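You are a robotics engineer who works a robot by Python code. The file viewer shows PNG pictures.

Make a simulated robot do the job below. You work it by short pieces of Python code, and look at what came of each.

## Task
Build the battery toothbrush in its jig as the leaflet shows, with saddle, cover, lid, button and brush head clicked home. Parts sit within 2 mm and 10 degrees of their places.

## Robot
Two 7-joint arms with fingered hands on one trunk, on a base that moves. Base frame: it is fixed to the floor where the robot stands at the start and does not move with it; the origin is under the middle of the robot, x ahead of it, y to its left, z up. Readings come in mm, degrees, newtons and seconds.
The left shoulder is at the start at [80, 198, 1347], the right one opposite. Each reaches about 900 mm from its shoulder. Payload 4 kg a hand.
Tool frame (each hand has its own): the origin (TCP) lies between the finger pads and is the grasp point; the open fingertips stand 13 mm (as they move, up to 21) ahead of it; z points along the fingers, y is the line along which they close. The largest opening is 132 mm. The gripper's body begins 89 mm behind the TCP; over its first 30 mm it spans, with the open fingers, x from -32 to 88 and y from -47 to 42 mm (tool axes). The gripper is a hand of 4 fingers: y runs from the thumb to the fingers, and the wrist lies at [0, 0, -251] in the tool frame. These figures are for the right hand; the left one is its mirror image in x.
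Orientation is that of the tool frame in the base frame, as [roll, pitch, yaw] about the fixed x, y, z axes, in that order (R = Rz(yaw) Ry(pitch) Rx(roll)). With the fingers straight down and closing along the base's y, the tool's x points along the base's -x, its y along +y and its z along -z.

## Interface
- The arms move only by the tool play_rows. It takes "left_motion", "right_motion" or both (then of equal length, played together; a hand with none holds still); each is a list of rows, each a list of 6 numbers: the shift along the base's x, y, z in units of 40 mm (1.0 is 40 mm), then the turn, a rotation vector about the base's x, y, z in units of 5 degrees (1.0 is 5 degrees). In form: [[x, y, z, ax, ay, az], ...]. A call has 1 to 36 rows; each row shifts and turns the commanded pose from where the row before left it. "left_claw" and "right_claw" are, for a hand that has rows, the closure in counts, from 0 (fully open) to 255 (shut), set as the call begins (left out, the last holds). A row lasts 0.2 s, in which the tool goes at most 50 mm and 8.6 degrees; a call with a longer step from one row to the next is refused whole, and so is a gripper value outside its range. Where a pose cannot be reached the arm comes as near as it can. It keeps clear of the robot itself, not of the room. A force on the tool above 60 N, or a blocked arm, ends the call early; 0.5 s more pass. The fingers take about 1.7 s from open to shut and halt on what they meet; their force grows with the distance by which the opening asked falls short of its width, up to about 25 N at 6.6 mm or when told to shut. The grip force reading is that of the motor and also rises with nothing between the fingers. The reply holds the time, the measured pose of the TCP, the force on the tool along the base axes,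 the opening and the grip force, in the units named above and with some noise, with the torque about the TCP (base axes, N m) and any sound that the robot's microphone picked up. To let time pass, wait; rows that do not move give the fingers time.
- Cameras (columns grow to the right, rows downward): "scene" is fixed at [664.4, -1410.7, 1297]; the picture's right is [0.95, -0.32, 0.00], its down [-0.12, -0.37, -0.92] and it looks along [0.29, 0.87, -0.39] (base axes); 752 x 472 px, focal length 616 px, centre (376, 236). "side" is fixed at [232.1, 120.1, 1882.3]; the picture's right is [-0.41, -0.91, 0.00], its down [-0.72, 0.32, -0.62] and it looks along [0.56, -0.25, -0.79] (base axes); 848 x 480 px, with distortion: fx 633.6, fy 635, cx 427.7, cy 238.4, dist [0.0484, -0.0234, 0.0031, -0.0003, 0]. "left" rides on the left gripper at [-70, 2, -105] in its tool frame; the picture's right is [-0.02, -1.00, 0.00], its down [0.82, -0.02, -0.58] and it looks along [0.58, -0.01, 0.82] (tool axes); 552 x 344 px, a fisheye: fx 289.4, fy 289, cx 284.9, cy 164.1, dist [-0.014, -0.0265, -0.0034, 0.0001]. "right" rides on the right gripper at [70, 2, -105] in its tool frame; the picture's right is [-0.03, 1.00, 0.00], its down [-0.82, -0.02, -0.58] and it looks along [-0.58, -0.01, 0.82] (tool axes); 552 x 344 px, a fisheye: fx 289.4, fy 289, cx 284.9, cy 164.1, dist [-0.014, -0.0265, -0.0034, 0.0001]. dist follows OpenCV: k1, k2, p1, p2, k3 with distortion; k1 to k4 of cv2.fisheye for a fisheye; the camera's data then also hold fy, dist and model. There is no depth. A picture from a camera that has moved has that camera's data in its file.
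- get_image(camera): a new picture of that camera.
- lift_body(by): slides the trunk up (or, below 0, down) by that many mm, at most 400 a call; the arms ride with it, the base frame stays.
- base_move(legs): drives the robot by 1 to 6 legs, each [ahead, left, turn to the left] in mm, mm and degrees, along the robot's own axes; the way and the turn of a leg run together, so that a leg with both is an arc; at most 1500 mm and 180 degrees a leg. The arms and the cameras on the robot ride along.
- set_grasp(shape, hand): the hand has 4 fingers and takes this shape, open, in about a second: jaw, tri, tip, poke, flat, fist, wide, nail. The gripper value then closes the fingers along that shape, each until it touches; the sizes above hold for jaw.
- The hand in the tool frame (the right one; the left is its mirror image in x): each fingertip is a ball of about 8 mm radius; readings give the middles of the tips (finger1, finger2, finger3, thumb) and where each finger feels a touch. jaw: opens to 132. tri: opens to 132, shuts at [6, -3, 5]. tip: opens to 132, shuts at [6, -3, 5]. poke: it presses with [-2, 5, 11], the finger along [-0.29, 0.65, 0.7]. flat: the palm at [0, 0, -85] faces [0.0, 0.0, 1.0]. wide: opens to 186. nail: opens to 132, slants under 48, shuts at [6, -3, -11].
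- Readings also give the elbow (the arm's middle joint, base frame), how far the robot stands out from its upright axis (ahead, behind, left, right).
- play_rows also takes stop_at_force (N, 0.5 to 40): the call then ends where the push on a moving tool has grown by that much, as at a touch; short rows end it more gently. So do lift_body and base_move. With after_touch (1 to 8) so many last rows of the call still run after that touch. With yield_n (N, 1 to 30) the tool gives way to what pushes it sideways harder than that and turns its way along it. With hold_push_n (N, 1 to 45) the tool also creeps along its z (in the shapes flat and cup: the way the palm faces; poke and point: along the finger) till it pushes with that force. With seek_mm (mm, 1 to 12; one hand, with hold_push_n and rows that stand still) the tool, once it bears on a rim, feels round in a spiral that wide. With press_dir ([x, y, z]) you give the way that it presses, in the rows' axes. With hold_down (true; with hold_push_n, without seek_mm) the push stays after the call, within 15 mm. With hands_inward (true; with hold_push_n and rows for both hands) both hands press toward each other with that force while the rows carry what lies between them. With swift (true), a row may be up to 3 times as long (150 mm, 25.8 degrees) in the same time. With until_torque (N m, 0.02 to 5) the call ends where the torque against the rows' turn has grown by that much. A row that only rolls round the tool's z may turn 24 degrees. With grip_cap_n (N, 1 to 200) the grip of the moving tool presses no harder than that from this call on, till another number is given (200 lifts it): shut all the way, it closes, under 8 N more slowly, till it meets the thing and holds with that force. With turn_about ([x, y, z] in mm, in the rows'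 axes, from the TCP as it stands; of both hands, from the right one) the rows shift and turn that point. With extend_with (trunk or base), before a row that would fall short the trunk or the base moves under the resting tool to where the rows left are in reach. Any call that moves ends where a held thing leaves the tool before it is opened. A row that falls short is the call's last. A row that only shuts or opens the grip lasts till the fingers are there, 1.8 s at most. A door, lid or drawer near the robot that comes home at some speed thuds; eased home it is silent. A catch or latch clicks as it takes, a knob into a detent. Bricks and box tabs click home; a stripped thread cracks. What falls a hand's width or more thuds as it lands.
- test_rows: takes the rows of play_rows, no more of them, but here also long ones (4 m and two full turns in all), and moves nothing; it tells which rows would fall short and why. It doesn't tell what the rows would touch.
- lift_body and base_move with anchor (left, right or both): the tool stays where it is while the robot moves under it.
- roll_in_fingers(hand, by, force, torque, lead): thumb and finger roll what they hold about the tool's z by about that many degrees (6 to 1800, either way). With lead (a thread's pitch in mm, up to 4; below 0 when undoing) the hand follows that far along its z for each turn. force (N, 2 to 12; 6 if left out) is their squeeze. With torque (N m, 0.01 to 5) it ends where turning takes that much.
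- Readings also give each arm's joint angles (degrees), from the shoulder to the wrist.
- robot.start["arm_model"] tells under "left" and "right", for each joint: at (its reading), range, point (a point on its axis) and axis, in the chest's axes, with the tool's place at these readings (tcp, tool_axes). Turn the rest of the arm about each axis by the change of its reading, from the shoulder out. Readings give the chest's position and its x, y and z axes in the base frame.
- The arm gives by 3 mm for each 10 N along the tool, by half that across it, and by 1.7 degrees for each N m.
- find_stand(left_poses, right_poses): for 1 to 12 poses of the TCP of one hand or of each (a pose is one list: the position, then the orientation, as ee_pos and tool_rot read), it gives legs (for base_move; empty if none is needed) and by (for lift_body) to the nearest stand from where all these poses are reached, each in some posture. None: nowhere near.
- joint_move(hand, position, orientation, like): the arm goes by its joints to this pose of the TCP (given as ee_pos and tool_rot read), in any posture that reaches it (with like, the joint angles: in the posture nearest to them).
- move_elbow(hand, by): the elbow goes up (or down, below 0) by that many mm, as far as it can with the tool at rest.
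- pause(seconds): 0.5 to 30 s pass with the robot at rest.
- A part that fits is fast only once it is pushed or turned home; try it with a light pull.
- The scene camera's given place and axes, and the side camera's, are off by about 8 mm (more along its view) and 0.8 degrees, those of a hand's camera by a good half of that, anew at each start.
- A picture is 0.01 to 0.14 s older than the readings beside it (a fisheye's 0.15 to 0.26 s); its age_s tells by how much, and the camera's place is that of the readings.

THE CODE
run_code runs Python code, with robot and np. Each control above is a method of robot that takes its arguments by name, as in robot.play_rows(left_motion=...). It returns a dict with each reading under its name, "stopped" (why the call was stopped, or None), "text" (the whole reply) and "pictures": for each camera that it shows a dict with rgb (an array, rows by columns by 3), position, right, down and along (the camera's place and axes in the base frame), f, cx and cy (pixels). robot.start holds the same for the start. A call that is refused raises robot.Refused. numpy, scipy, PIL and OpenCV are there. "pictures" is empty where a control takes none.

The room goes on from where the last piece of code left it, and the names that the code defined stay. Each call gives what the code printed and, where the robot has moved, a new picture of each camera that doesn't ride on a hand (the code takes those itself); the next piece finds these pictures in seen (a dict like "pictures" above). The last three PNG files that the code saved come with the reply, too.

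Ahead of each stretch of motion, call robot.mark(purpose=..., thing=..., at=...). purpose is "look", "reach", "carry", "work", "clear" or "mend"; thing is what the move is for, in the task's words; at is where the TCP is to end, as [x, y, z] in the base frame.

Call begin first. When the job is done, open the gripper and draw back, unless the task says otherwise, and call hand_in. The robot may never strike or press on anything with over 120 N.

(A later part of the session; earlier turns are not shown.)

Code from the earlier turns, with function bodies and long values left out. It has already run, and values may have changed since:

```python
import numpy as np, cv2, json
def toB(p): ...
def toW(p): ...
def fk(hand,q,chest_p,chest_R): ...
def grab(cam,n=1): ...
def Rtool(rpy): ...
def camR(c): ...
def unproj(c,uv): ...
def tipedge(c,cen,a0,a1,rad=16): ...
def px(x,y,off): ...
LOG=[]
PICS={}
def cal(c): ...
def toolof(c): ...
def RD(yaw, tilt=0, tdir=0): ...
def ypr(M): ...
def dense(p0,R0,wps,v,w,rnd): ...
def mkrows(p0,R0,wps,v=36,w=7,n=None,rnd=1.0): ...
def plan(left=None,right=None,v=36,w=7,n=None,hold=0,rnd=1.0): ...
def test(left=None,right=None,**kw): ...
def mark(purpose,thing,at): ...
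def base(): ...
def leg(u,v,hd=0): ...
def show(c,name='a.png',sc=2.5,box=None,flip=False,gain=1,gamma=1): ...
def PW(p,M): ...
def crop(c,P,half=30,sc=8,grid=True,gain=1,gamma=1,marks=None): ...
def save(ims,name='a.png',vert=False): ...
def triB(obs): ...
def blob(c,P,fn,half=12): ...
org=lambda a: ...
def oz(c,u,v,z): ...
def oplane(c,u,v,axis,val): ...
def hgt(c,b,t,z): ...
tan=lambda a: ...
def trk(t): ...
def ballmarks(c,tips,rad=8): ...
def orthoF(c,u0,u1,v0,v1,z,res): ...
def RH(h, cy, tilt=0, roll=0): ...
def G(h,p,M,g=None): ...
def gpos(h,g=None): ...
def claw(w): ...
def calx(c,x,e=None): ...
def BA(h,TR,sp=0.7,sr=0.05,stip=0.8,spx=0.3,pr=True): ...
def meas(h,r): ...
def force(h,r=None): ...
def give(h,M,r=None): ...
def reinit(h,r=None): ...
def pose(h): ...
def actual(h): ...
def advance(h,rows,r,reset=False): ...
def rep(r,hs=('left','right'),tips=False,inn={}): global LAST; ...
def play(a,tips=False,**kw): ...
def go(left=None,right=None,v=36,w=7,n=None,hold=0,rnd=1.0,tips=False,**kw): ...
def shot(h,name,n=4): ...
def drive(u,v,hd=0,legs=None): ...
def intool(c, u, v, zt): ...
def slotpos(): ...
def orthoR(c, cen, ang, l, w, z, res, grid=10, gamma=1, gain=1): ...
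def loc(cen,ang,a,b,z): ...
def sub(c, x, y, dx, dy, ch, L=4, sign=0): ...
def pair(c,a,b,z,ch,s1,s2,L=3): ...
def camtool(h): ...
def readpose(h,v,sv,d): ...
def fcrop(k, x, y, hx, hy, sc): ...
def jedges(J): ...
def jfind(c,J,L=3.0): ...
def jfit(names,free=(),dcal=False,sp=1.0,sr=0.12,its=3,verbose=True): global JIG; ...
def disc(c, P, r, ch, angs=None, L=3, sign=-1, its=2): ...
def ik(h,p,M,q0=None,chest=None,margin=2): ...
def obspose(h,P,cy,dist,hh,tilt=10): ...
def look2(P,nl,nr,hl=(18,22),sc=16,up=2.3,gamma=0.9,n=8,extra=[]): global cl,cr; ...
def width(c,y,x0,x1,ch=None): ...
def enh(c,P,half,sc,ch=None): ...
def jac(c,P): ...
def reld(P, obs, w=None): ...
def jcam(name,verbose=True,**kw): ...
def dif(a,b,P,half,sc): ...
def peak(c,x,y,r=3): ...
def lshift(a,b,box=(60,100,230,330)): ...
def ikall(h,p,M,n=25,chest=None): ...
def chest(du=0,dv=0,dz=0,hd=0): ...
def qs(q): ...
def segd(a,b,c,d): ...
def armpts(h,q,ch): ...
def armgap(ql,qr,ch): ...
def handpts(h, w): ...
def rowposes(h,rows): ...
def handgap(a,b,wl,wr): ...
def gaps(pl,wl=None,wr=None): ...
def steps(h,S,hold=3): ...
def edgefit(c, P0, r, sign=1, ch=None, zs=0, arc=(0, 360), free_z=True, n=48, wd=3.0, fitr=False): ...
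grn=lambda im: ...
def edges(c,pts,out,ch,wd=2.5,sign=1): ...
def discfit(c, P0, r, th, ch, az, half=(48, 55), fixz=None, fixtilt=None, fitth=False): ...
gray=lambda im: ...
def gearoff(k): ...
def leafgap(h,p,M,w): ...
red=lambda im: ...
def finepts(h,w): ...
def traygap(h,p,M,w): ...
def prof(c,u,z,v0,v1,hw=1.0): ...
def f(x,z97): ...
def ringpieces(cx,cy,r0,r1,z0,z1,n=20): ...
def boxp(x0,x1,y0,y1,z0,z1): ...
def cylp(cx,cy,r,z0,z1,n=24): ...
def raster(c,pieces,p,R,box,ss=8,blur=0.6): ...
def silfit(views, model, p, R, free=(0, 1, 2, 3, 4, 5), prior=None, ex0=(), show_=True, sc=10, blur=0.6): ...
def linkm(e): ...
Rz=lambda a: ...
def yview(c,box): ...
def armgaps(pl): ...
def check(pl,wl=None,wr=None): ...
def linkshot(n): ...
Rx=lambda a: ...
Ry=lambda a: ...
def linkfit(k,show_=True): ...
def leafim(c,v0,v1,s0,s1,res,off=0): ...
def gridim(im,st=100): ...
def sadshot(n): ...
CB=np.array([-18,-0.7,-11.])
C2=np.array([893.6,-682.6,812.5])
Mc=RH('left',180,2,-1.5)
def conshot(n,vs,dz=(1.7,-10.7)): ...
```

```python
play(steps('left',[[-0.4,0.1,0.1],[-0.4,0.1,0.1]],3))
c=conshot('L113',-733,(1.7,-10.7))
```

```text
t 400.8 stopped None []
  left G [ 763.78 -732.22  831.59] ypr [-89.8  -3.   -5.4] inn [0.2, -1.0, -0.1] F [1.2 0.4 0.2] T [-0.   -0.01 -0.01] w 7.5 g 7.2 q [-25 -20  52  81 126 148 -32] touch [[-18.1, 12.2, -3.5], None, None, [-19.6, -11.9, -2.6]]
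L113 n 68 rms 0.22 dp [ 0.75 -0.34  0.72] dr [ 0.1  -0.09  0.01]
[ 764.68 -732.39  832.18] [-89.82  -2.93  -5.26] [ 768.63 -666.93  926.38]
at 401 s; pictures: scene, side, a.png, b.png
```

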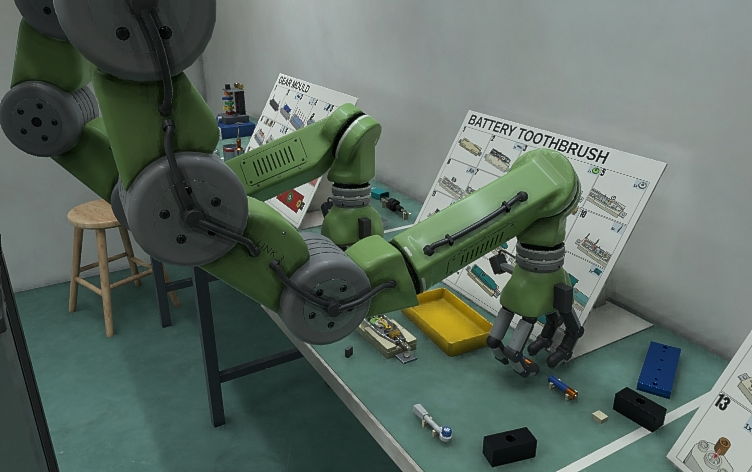

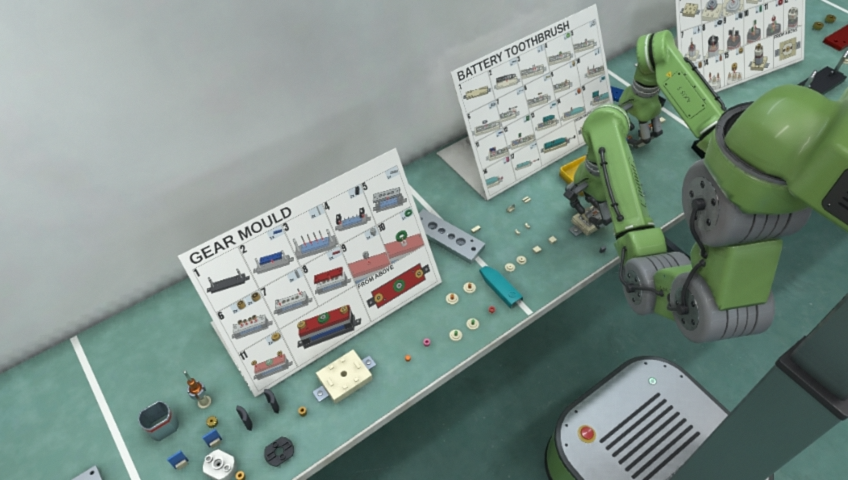

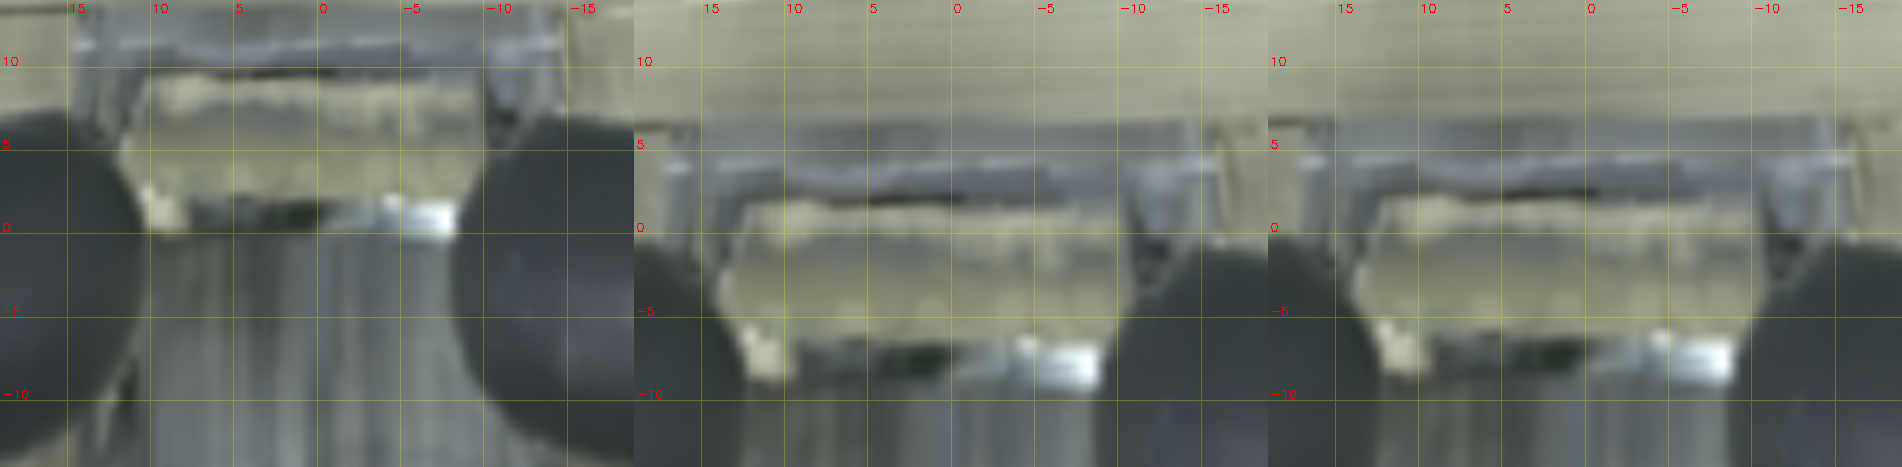

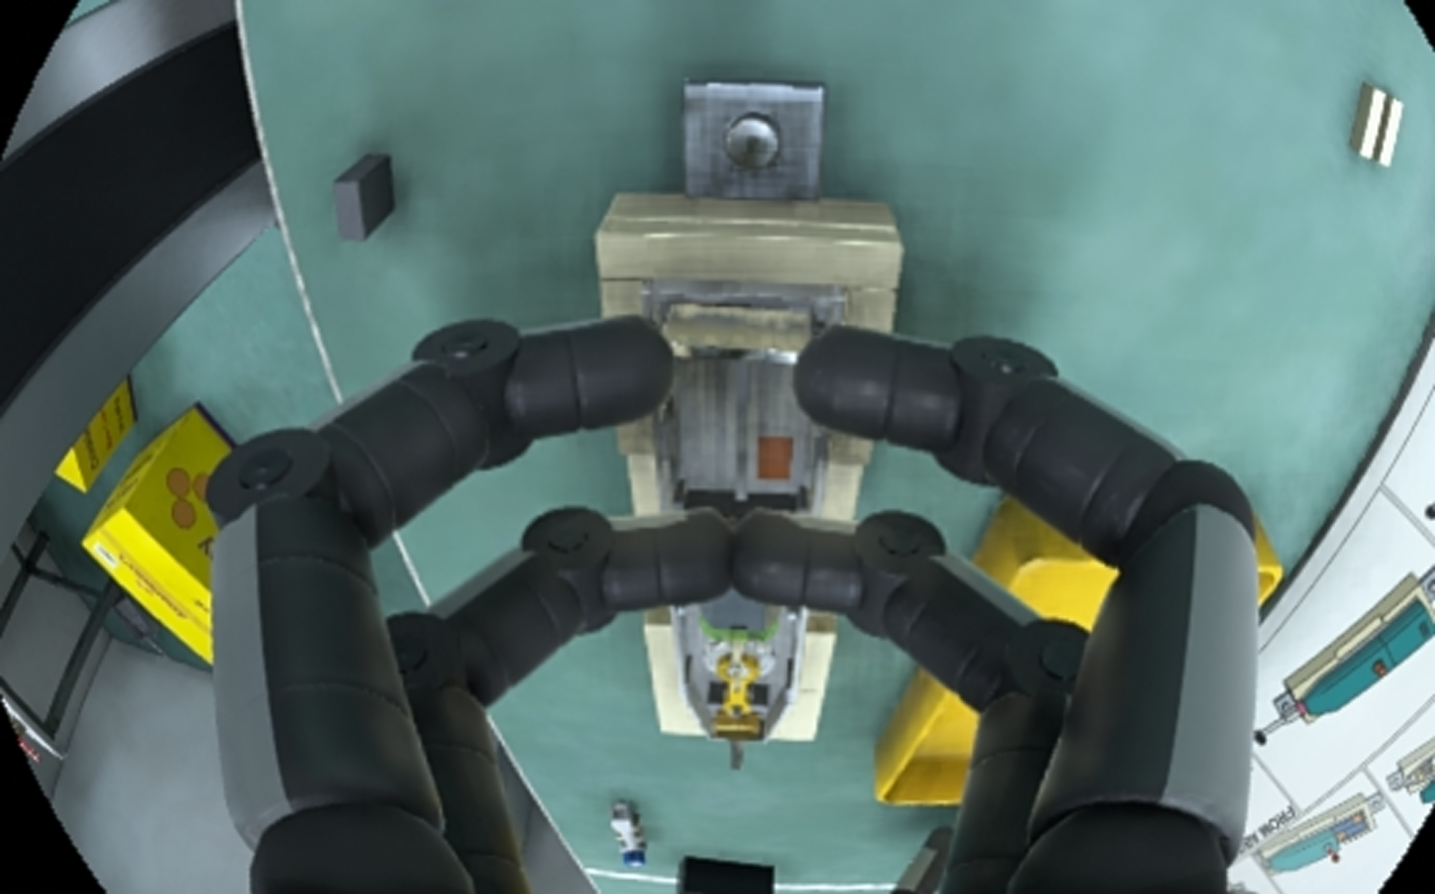

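```python
mark('work','contact plate',(764.3,-732.2,825.5))
play(steps('left',[[0.3,0,-0.3],[0.1,0,-0.6],[0,0,-0.6],[0,0,-0.6]],3),stop_at_force=3)
c=conshot('L114',-733,(1.7,-10.7))
```

```text
t 402.4 stopped stopped in row 5 (left hand): the force on the tool changed by as much as was asked; the commanded pose now lies on the row's line, as far along as the tool got ["stopped in row 5 (left hand): the force on the tool changed by as much as was asked; the commanded pose now lies on the row's line, as far along as the tool got"]
  left G [ 764.6  -731.86  830.92] ypr [-89.8  -3.   -5.3] inn ([0.4, 0.4, 1.4], 'reset') F [ 0.1  0.2 -0.7] T [0.   0.02 0.  ] w 7.5 g 7.2 q [-25 -20  52  81 127 148 -32] touch [[-17.8, 12.5, -4.4], None, None, [-18.9, -11.1, -3.5]]
L114 n 67 rms 0.19 dp [0.64 0.28 0.7 ] dr [ 0.11 -0.03 -0.02]
[ 765.27 -731.41  831.49] [-89.83  -2.99  -5.22] [ 769.34 -666.02  925.74]
at 402 s; pictures: scene, side, a.png, b.png
```

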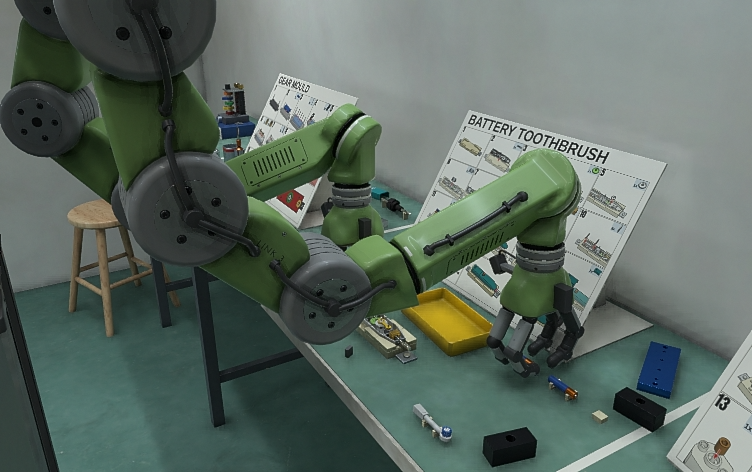

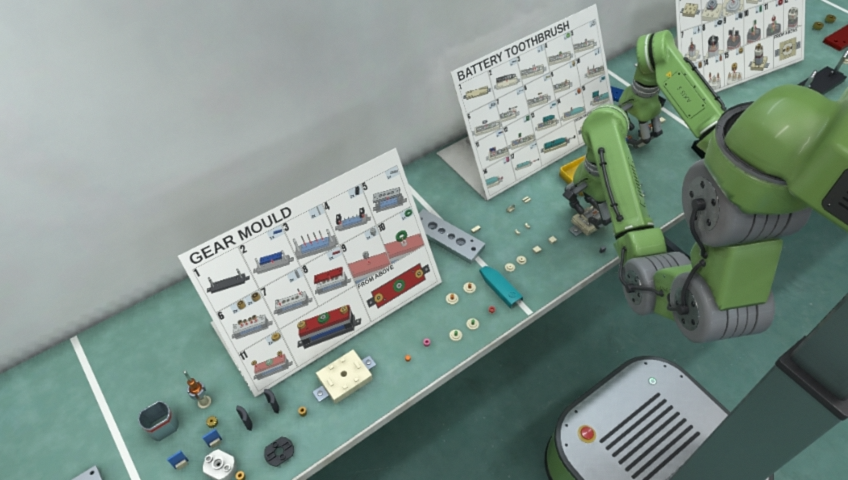

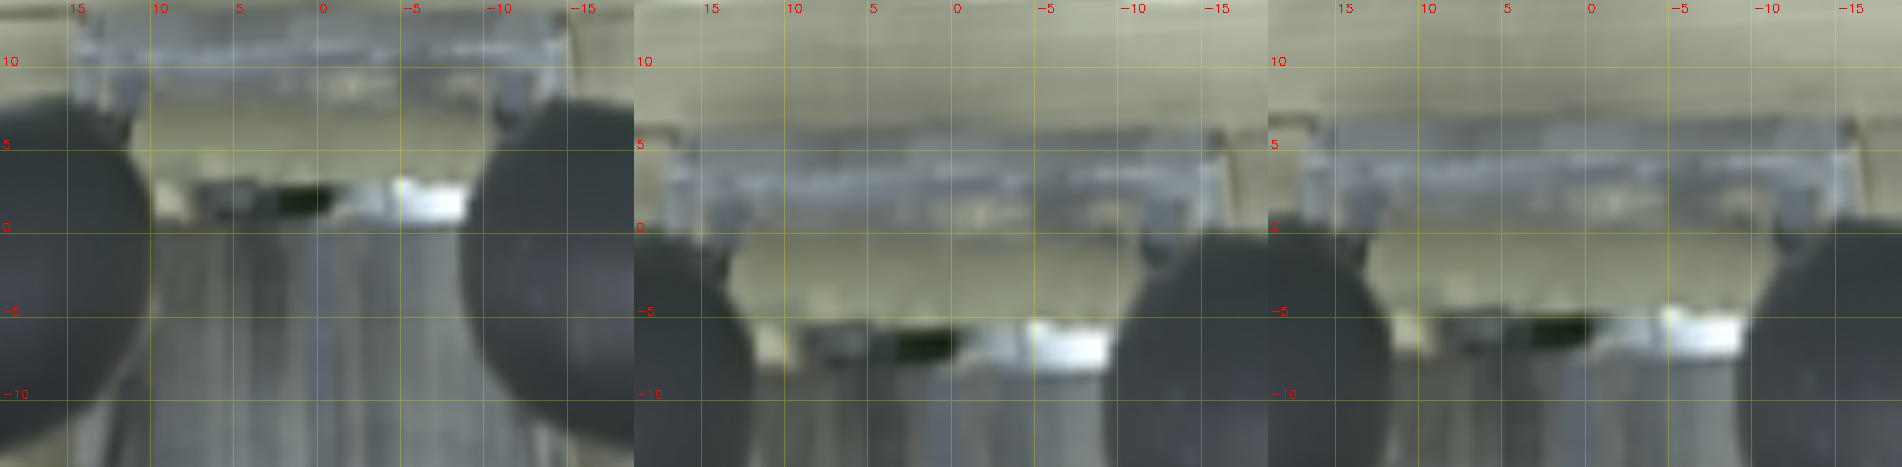

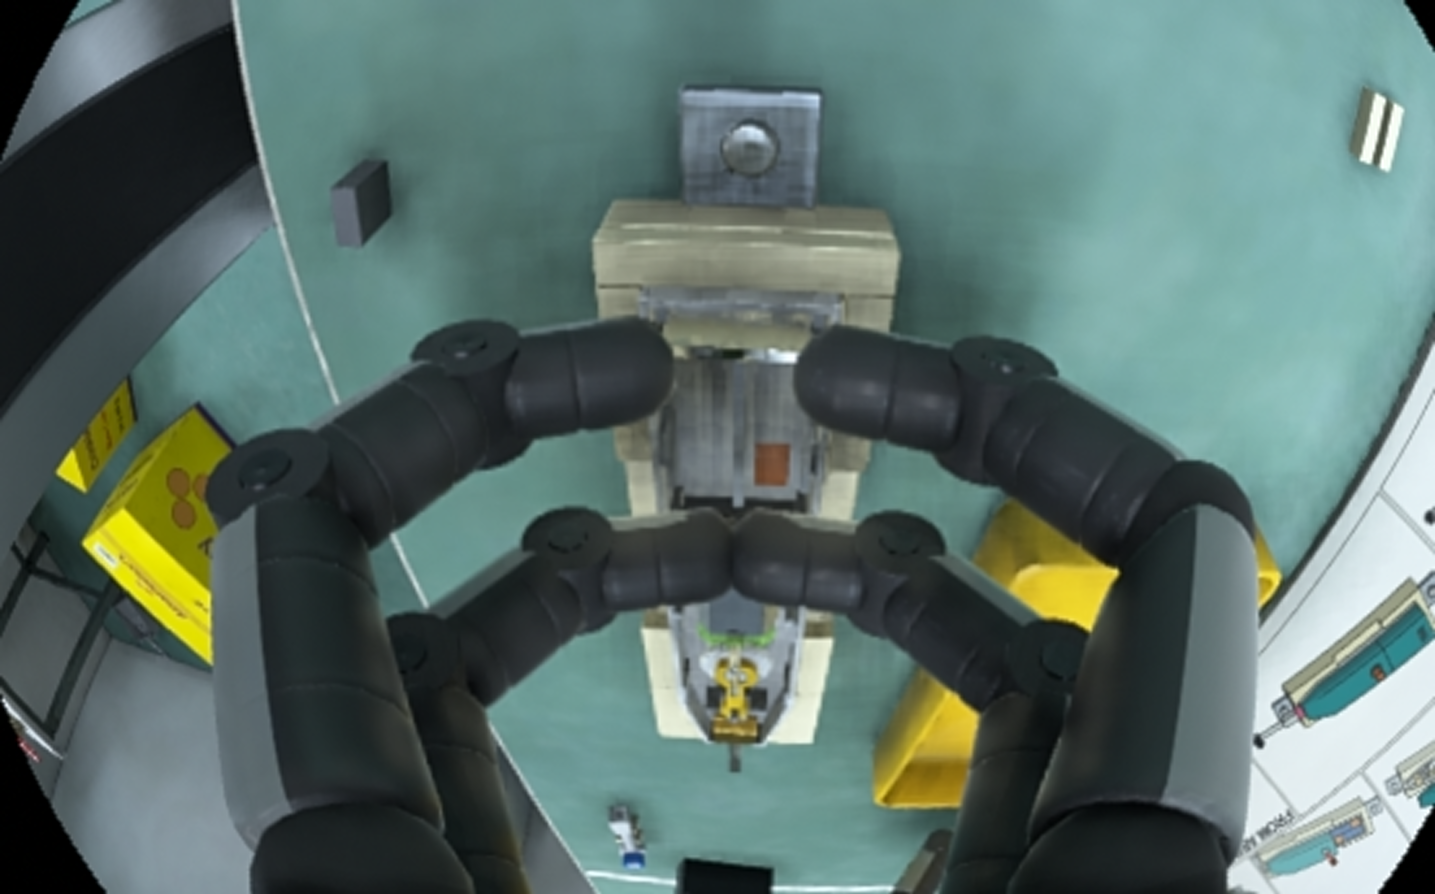

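```python
play(steps('left',[[0,0.1,-0.5],[0,0.1,-0.5],[0,0.1,-0.5],[0,0.1,-0.5]],3))
c=conshot('L115',-733,(1.7,-10.7))
```

```text
t 403.8 stopped None []
  left G [ 765.16 -731.62  828.69] ypr [-89.8  -3.   -5.3] inn [1.1, -0.3, -0.4] F [-0.2 -0.3 -0. ] T [ 0.01 -0.03 -0.01] w 7.5 g 7.3 q [-25 -20  51  81 127 147 -32] touch [[-17.8, 12.1, -3.8], None, None, [-19.0, -11.4, -2.8]]
L115 n 68 rms 0.2 dp [0.41 0.11 0.84] dr [-0.06 -0.31 -0.01]
[ 766.07 -731.6   829.57] [-89.8   -2.71  -5.4 ] [ 769.61 -665.91  923.63]
at 404 s; pictures: scene, side, a.png, b.png
```

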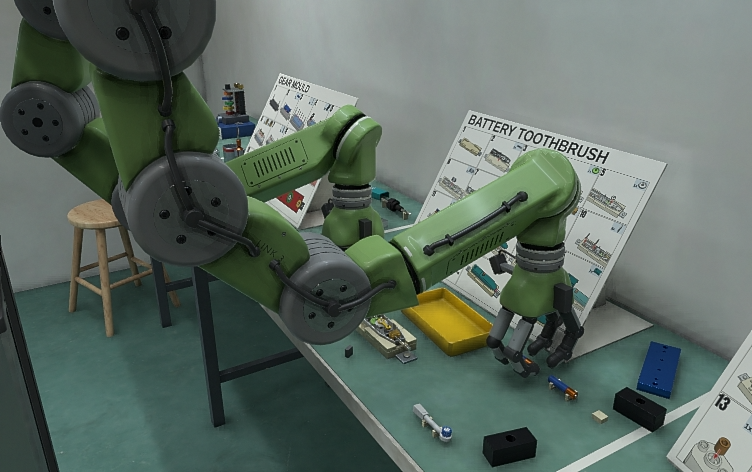

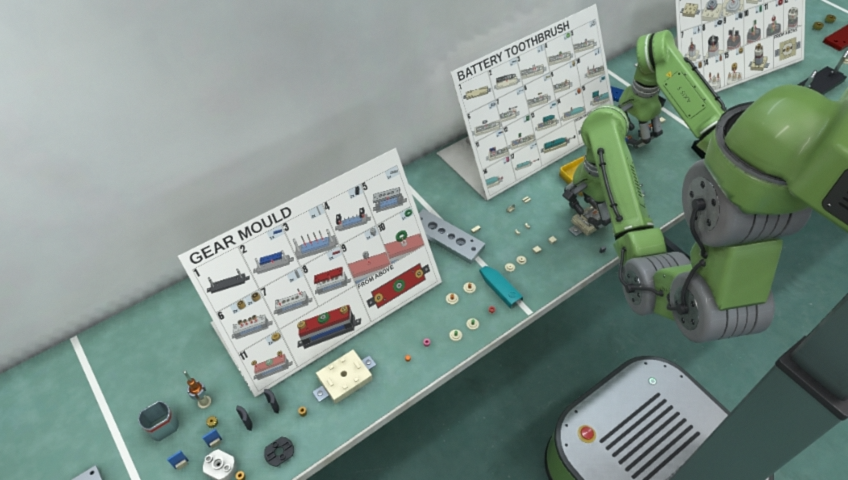

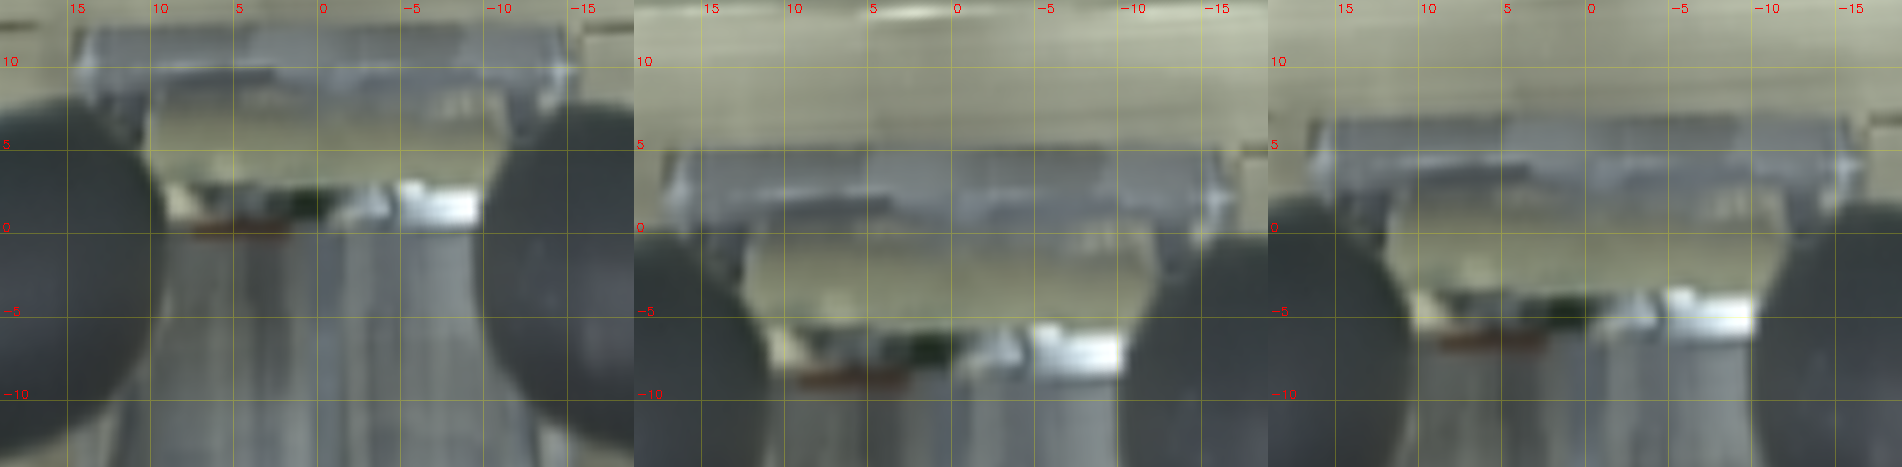

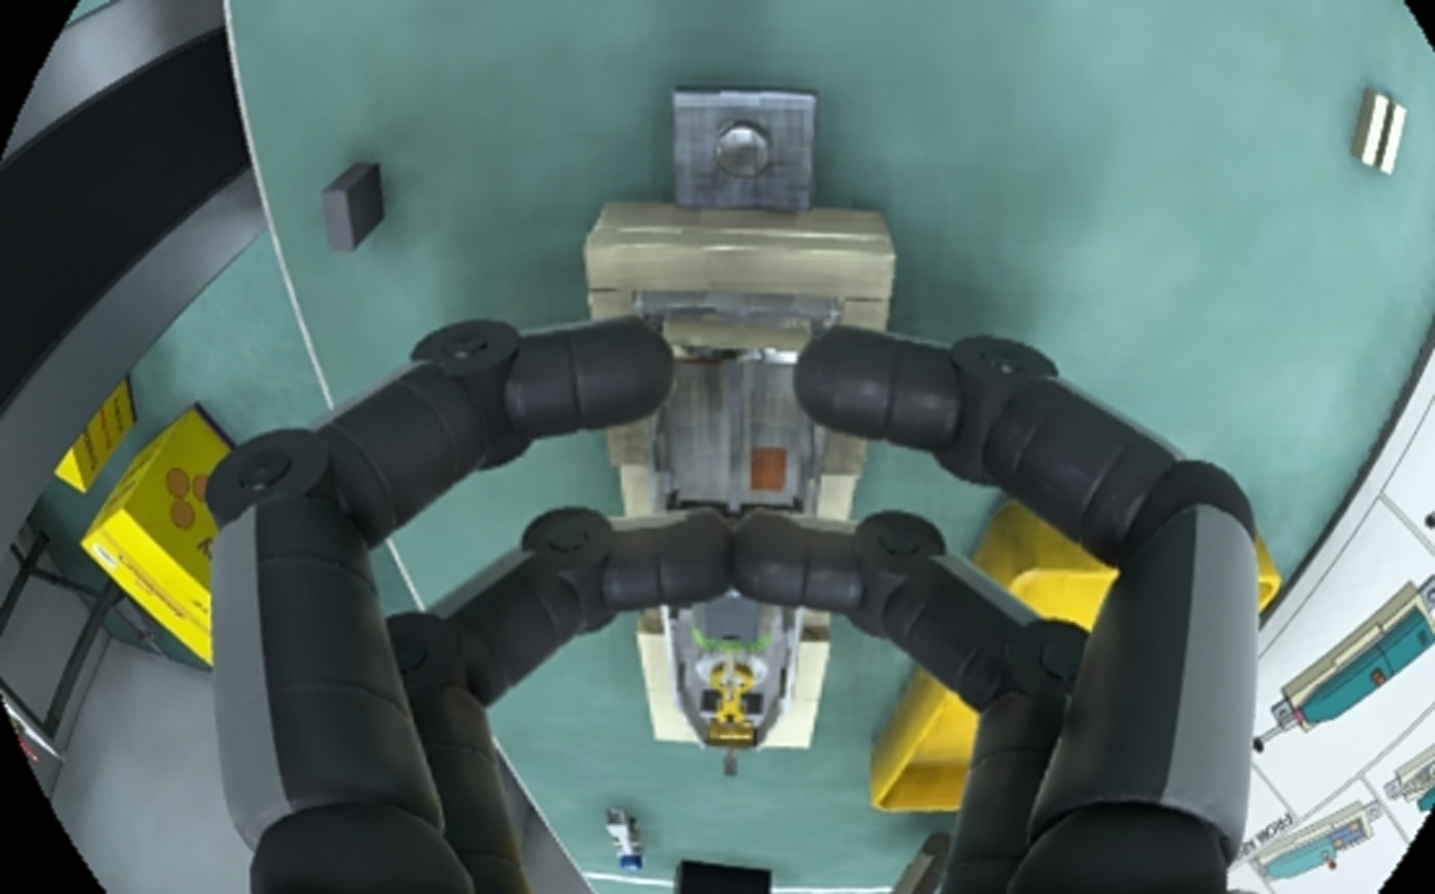

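```python
play(steps('left',[[-0.05,0,-0.7]]*7,2),stop_at_force=2.5)
c=conshot('L116',-733,(1.7,-10.7))
```

```text
t 405.9 stopped stopped in row 8 (left hand): the force on the tool changed by as much as was asked; the commanded pose now lies on the row's line, as far along as the tool got ["stopped in row 8 (left hand): the force on the tool changed by as much as was asked; the commanded pose now lies on the row's line, as far along as the tool got"]
  left G [ 765.34 -731.69  824.48] ypr [-89.6  -3.   -5.3] inn ([0.6, -0.1, 0.7], 'reset') F [-1.1 -0.6  0.1] T [0.05 0.02 0.02] w 7.5 g 7.1 q [-25 -20  50  81 128 146 -32] touch [[-18.1, 12.4, -4.3], None, None, [-18.3, -11.0, -4.5]]
L116 n 67 rms 0.21 dp [0.2  0.36 0.81] dr [-0.05  0.   -0.13]
[ 765.4  -731.41  825.36] [-89.74  -3.    -5.38] [ 769.39 -665.75  919.42]
at 406 s; pictures: scene, side, a.png, b.png
```

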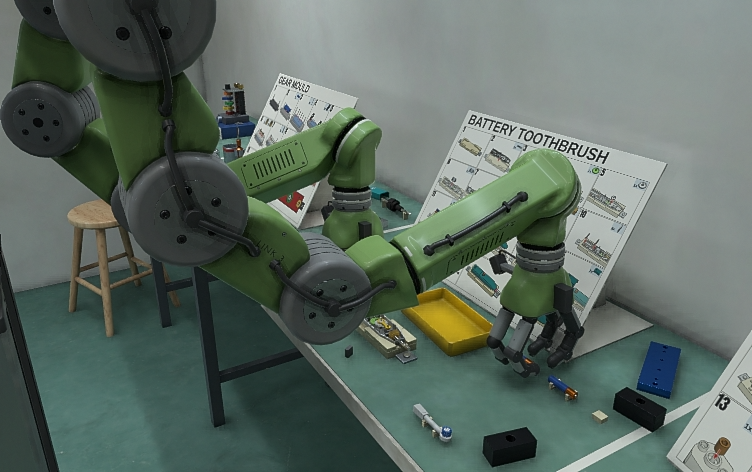

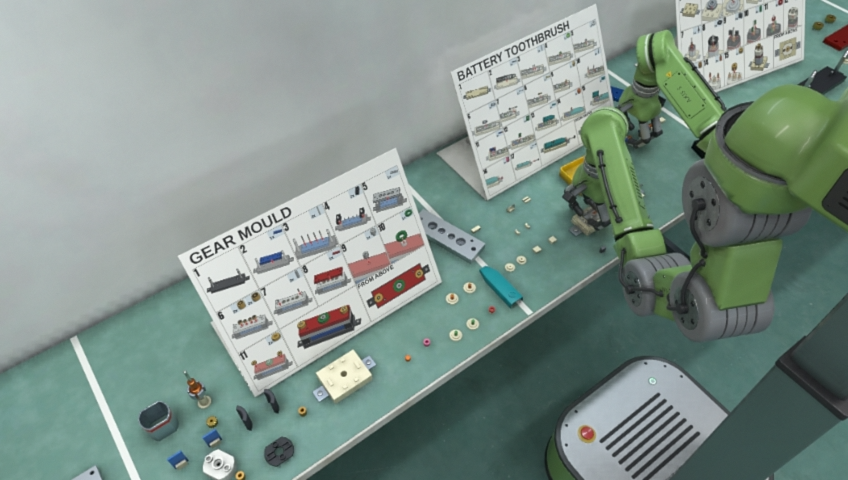

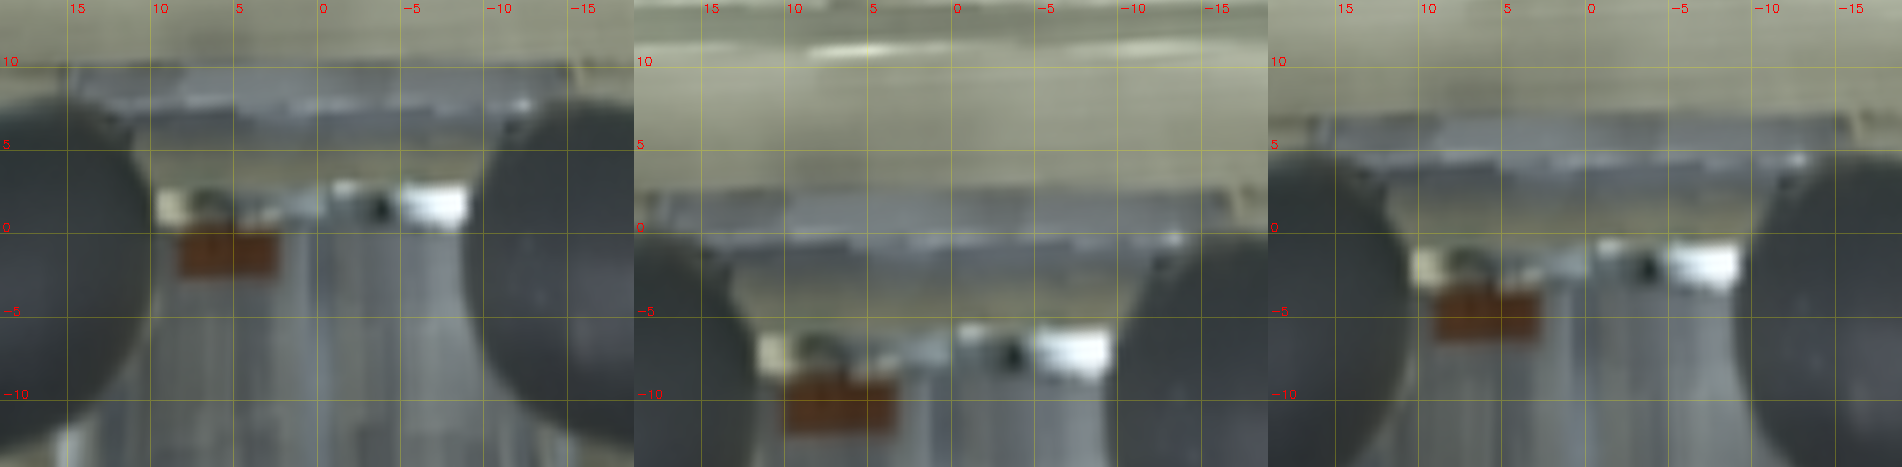

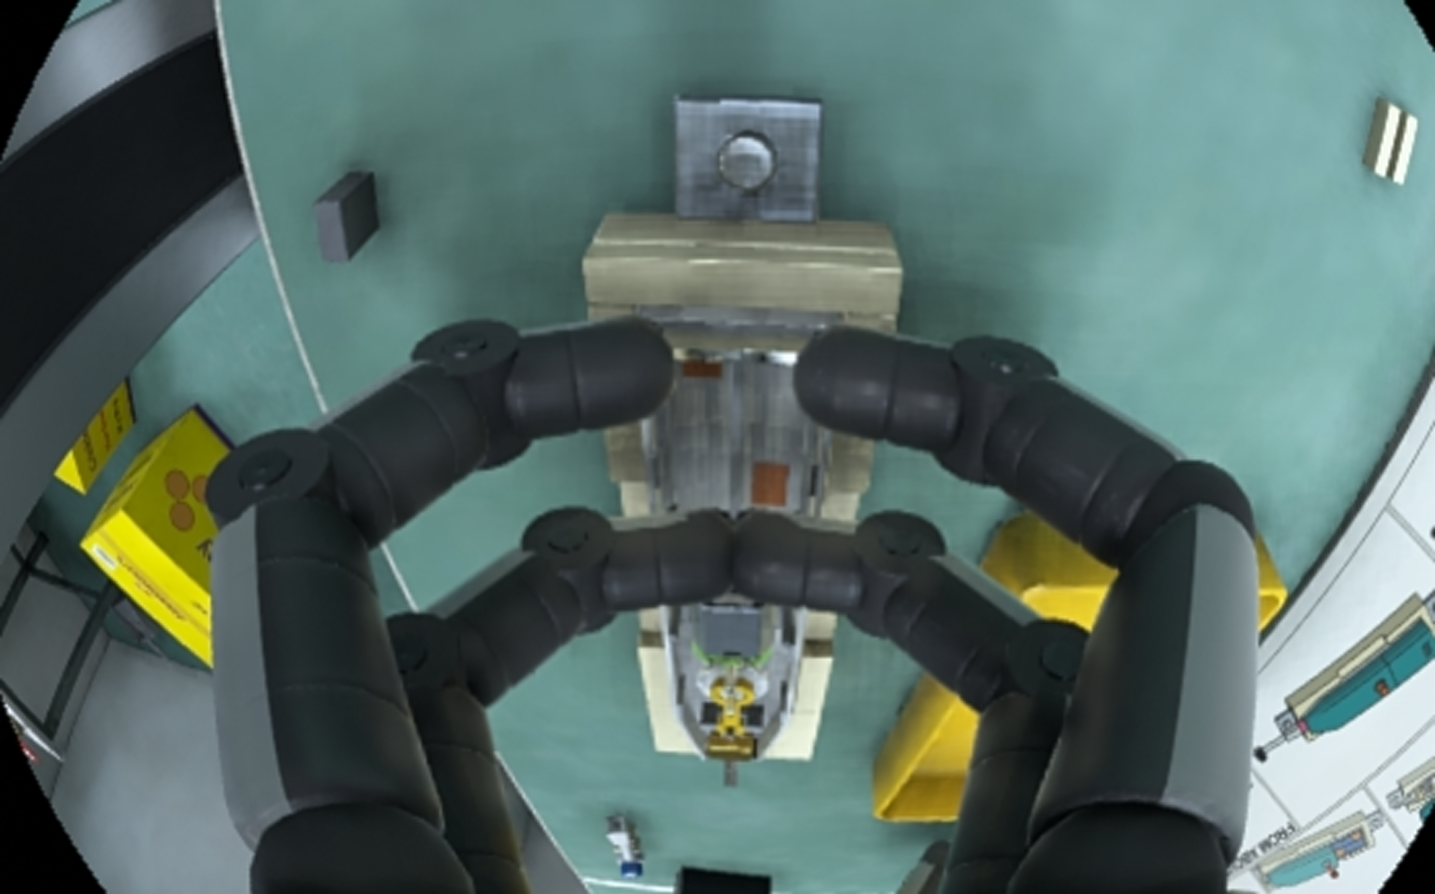

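```python
mark('clear','contact plate',(765,-731.5,860))
play(steps('left',[],4),left_claw=claw(23),tips=True)
play(steps('left',[[0,0,3],[0,0,6],[0,0,10]],1))
c=conshot('L117',-733,(1.7,-10.7))
print(type(LOG),len(LOG));print(LOG[-1].keys() if isinstance(LOG[-1],dict) else LOG[-1])
print(C2,CB,ypr(Mc))
```

```text
t 407.6 stopped None []
  left G [ 765.34 -731.69  824.48] ypr [-89.6  -3.   -5.3] inn [-0.1, 0.2, -0.4] F [ 0.1 -0.3  0.3] T [0. 0. 0.] w 22.5 g 0.0 q [-25 -20  50  81 128 146 -31] touch None
   tips [[-18.5, 19.6, -10.0], [18.8, 18.2, -10.4], [17.7, -19.4, -10.9], [-19.0, -18.9, -10.7]]
t 408.6 stopped None []
  left G [ 765.31 -730.9   843.01] ypr [-89.6  -3.   -5.4] inn [-0.0, 1.5, -0.9] F [ 0.4 -0.2  0.4] T [ 0.01 -0.01  0.01] w 22.5 g 0.1 q [-25 -21  55  80 124 151 -35] touch None
L117 n 70 rms 0.24 dp [ 1.12 -0.23 -2.01] dr [-0.03  0.02 -0.15]
[ 766.22 -731.17  841.04] [-89.78  -3.    -5.38] [ 770.25 -665.5   935.09]
<class 'list'> 201
dict_keys(['stopped', 'text', 'time', 'left_ee_pos', 'left_tool_rot', 'left_ft_force', 'left_ft_torque', 'left_width', 'left_grip_force', 'left_shape', 'left_fingertips', 'left_joint angles', 'left_elbow', 'right_ee_pos', 'right_tool_rot', 'right_ft_force', 'right_ft_torque', 'right_width', 'right_grip_force', 'right_shape', 'right_fingertips', 'right_joint angles', 'right_elbow', "left joints allow a turn about the tool's z of", 'trunk travel left (down, up)', 'robot x, y, heading', 'stands out', 'chest position', 'chest axes'])
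[ 893.6 -682.6  812.5] [-18.   -0.7 -11. ] [-0.05  2.    1.5 ]
at 409 s; pictures: scene, side, a.png, b.png
```

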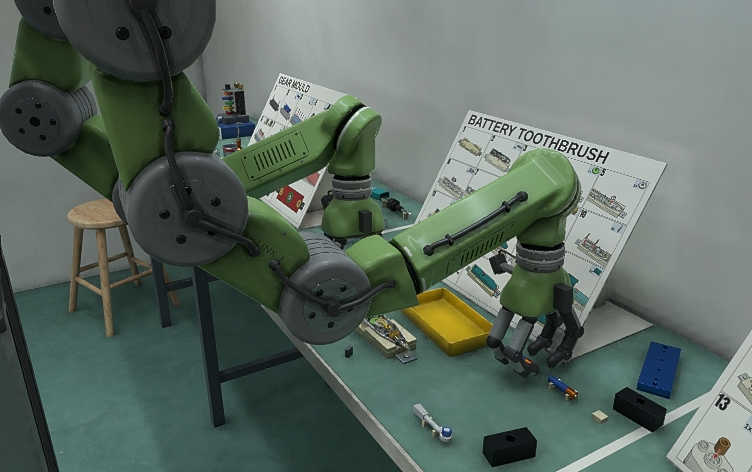

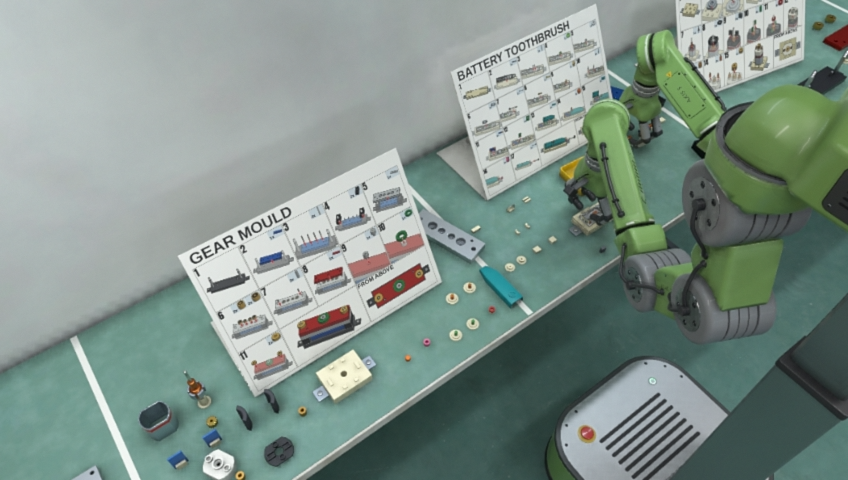

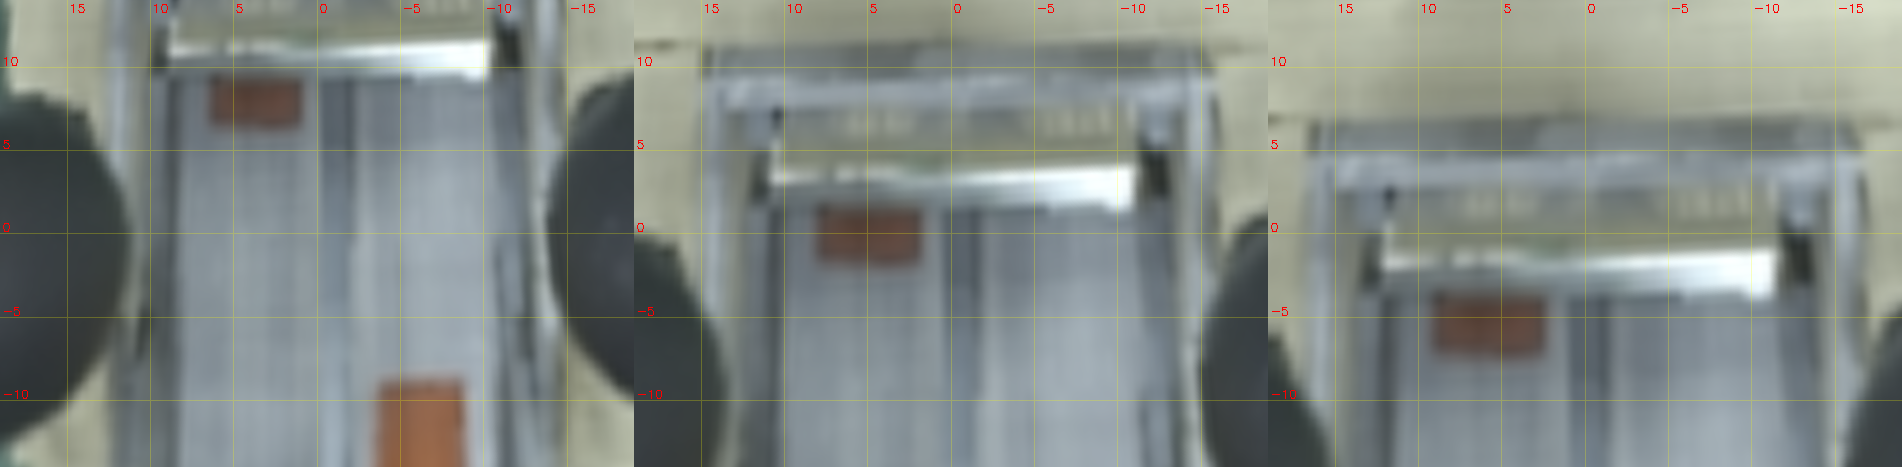

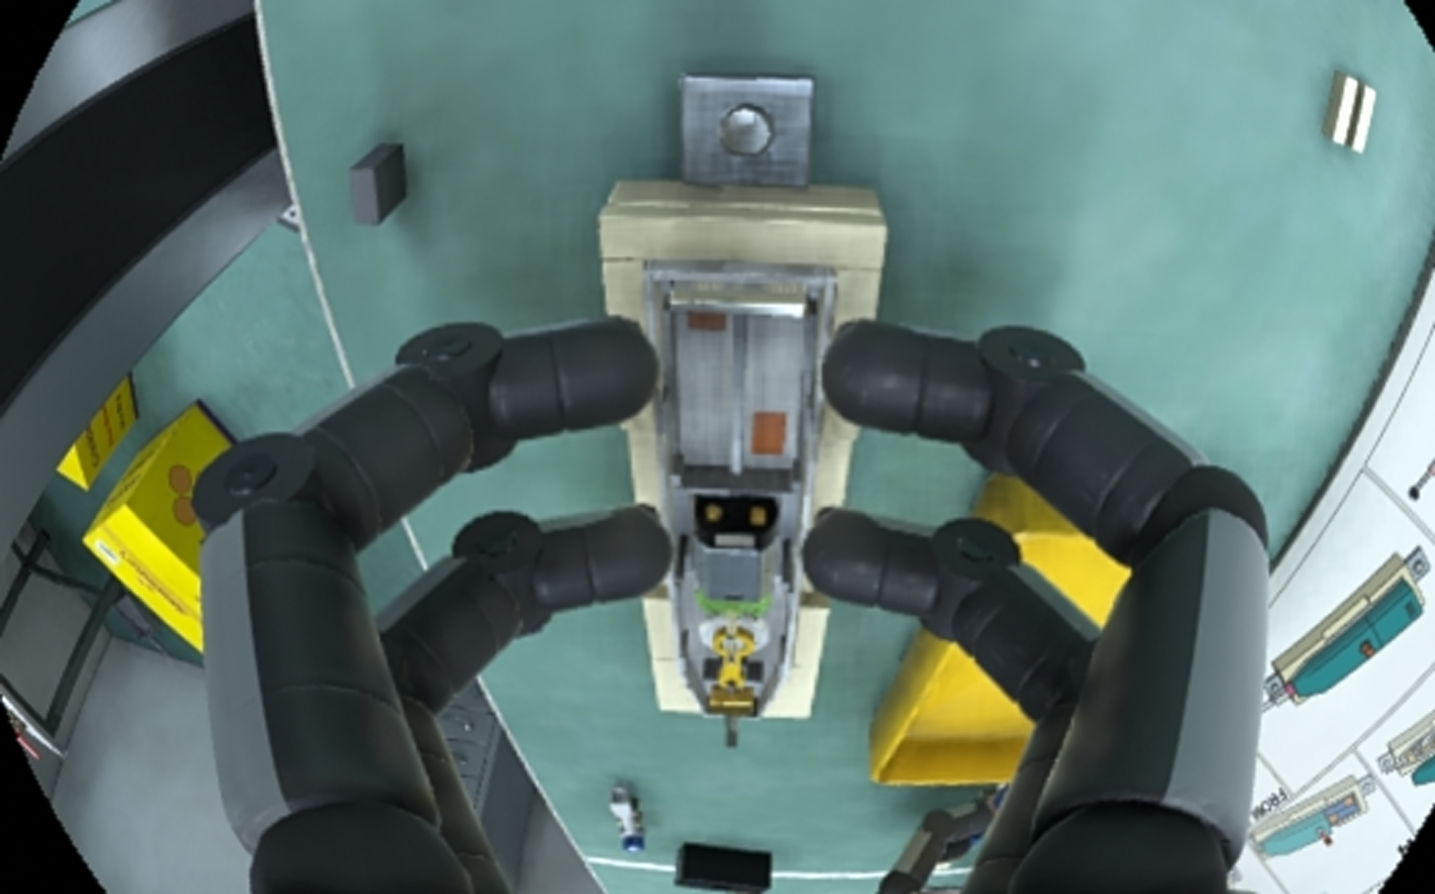

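```python
ks=[k for k in PICS if k[0]=='L' and k[1:].isdigit() and int(k[1:])>=95]
for k in ks:
    c=cal(PICS[k]);print(k,toB(c['position']),toB(c['along']))
for r in LOG[-32:]:
    p,M=meas('left',r);print(round(r['time'],1),(p+M@CB).round(1),ypr(M),round(r['left_width'],1),round(r['left_grip_force'],1))
```

```text
L95 [ 762.54 -817.93  921.29] [ 0.01 -0.58 -0.81]
L96 [ 762.51 -818.08  921.71] [ 0.01 -0.58 -0.81]
L97 [ 762.48 -797.56  951.85] [ 0.01 -0.58 -0.81]
L98 [ 892.54 -624.01  947.6 ] [ 0.01 -0.58 -0.81]
L99 [ 892.89 -625.74  925.98] [ 0.01 -0.58 -0.81]
L100 [ 833.58 -685.34  922.  ] [ 0.61  0.03 -0.8 ]
L101 [ 833.82 -684.78  908.31] [ 0.61  0.03 -0.79]
L102 [ 834.07 -683.61  917.79] [ 0.61  0.03 -0.79]
L103 [ 762.21 -673.38  936.29] [ 0.03 -0.61 -0.79]
L104 [ 764.04 -668.3   928.12] [ 0.01 -0.65 -0.76]
L105 [ 764.88 -668.47  925.1 ] [ 0.01 -0.65 -0.76]
L106 [ 764.41 -668.34  926.73] [ 0.01 -0.65 -0.76]
L107 [ 768.81 -666.9   927.11] [-0.03 -0.65 -0.76]
L108 [ 768.81 -666.9   927.11] [-0.03 -0.65 -0.76]
L109 [ 770.28 -666.49  926.68] [-0.03 -0.65 -0.76]
L110 [ 769.65 -666.81  926.1 ] [-0.03 -0.65 -0.76]
L111 [ 769.72 -666.92  925.43] [-0.03 -0.65 -0.76]
L112 [ 768.66 -666.63  925.47] [-0.03 -0.65 -0.76]
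L113 [ 767.88 -666.59  925.67] [-0.03 -0.65 -0.76]
L114 [ 768.7  -666.29  925.04] [-0.03 -0.65 -0.76]
L115 [ 769.2  -666.03  922.79] [-0.03 -0.65 -0.76]
L116 [ 769.19 -666.11  918.61] [-0.03 -0.65 -0.76]
L117 [ 769.13 -665.28  937.1 ] [-0.03 -0.65 -0.76]
357.3 [ 829.4 -704.7  853.5] [-89.91  -1.68  -2.62] 14.4 0.0
357.8 [ 829.4 -704.7  853.5] [-89.91  -1.68  -2.62] 14.4 0.1
359.1 [ 829.4 -704.7  853.5] [-89.91  -1.68  -2.62] 14.4 0.1
361.0 [ 829.4 -704.6  853.5] [-89.91  -1.68  -2.62] 14.4 0.0
364.1 [ 830.1 -705.4  842.7] [-89.91  -1.68  -2.62] 14.4 0.1
365.8 [ 830.1 -705.4  842.7] [-89.91  -1.68  -2.62] 14.4 0.0
366.4 [ 830.2 -705.4  842.7] [-89.91  -1.68  -2.62] 14.4 0.0
367.9 [ 830.1 -705.4  842.8] [-89.91  -1.63  -2.62] 14.4 0.1
368.9 [ 830.1 -705.4  842.7] [-89.91  -1.68  -2.62] 14.4 0.2
372.0 [ 830.1 -705.2  842.7] [-89.91  -1.68  -2.62] 14.4 0.0
375.0 [ 830.  -705.6  842.7] [-89.91  -1.68  -2.62] 14.4 0.1
375.9 [ 830.  -705.5  842.7] [-89.91  -1.68  -2.62] 14.4 0.1
379.6 [ 825.2 -701.4  842. ] [-44.87   0.73  -2.97] 22.2 0.0
381.5 [ 826.1 -701.3  835.4] [-44.92   0.99  -2.91] 22.3 0.0
381.9 [ 826.6 -700.5  834.9] [-44.92   0.99  -2.91] 22.3 0.0
383.6 [ 826.2 -701.   835.5] [-44.87   1.    -3.03] 9.1 7.3
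384.6 [ 826.1 -700.4  840. ] [-44.87   1.    -3.03] 7.8 6.2
388.3 [ 765.7 -731.   849. ] [-89.96  -0.68  -3.62] 7.5 6.5
389.6 [ 765.6 -731.5  846.2] [-90.83  -0.92  -5.32] 7.5 7.8
391.7 [ 766.2 -731.3  845.2] [-90.83  -0.91  -5.27] 7.9 6.4
393.0 [ 766.1 -731.   845.6] [-90.83  -0.92  -5.32] 7.7 7.1
394.9 [ 765.4 -730.4  846.3] [-89.73  -3.01  -5.32] 7.7 7.0
396.2 [ 766.  -730.   845.3] [-89.68  -3.01  -5.32] 7.7 7.1
397.5 [ 766.  -730.   845.3] [-89.68  -3.01  -5.32] 7.7 7.4
398.6 [ 766.2 -730.5  845.9] [-89.68  -3.01  -5.32] 7.8 7.3
399.7 [ 765.9 -730.6  844.8] [-89.73  -3.06  -5.27] 7.5 6.9
400.8 [ 764.9 -730.8  845.1] [-89.78  -3.02  -5.32] 7.5 7.2
402.4 [ 765.2 -730.   844.8] [-89.78  -3.02  -5.32] 7.5 7.2
403.8 [ 766.  -729.9  843.7] [-89.73  -3.01  -5.32] 7.5 7.3
405.9 [ 765.7 -729.9  841.9] [-89.63  -3.    -5.28] 7.5 7.1
407.6 [ 765.6 -729.8  841.7] [-89.63  -2.95  -5.38] 22.5 0.0
408.6 [ 765.7 -729.5  850.4] [-89.63  -2.95  -5.38] 22.5 0.1
at 409 s; pictures: none, as the robot has not moved
```

```python
ims=[]
for k in ('L100','L101','L102'):
    c=cal(PICS[k]);ims.append(orthoR(c,(893.6,-658),0,(-14,14),(-45,45),812.5,0.08,grid=5,gamma=0.9))
save([np.vstack(ims)],'a.png')
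for k in ('L101',):
    save([cv2.resize(PICS[k]['rgb'],None,fx=2.6,fy=2.6,interpolation=cv2.INTER_CUBIC)],'b.png')
```

```text
at 409 s; pictures: a.png, b.png
```

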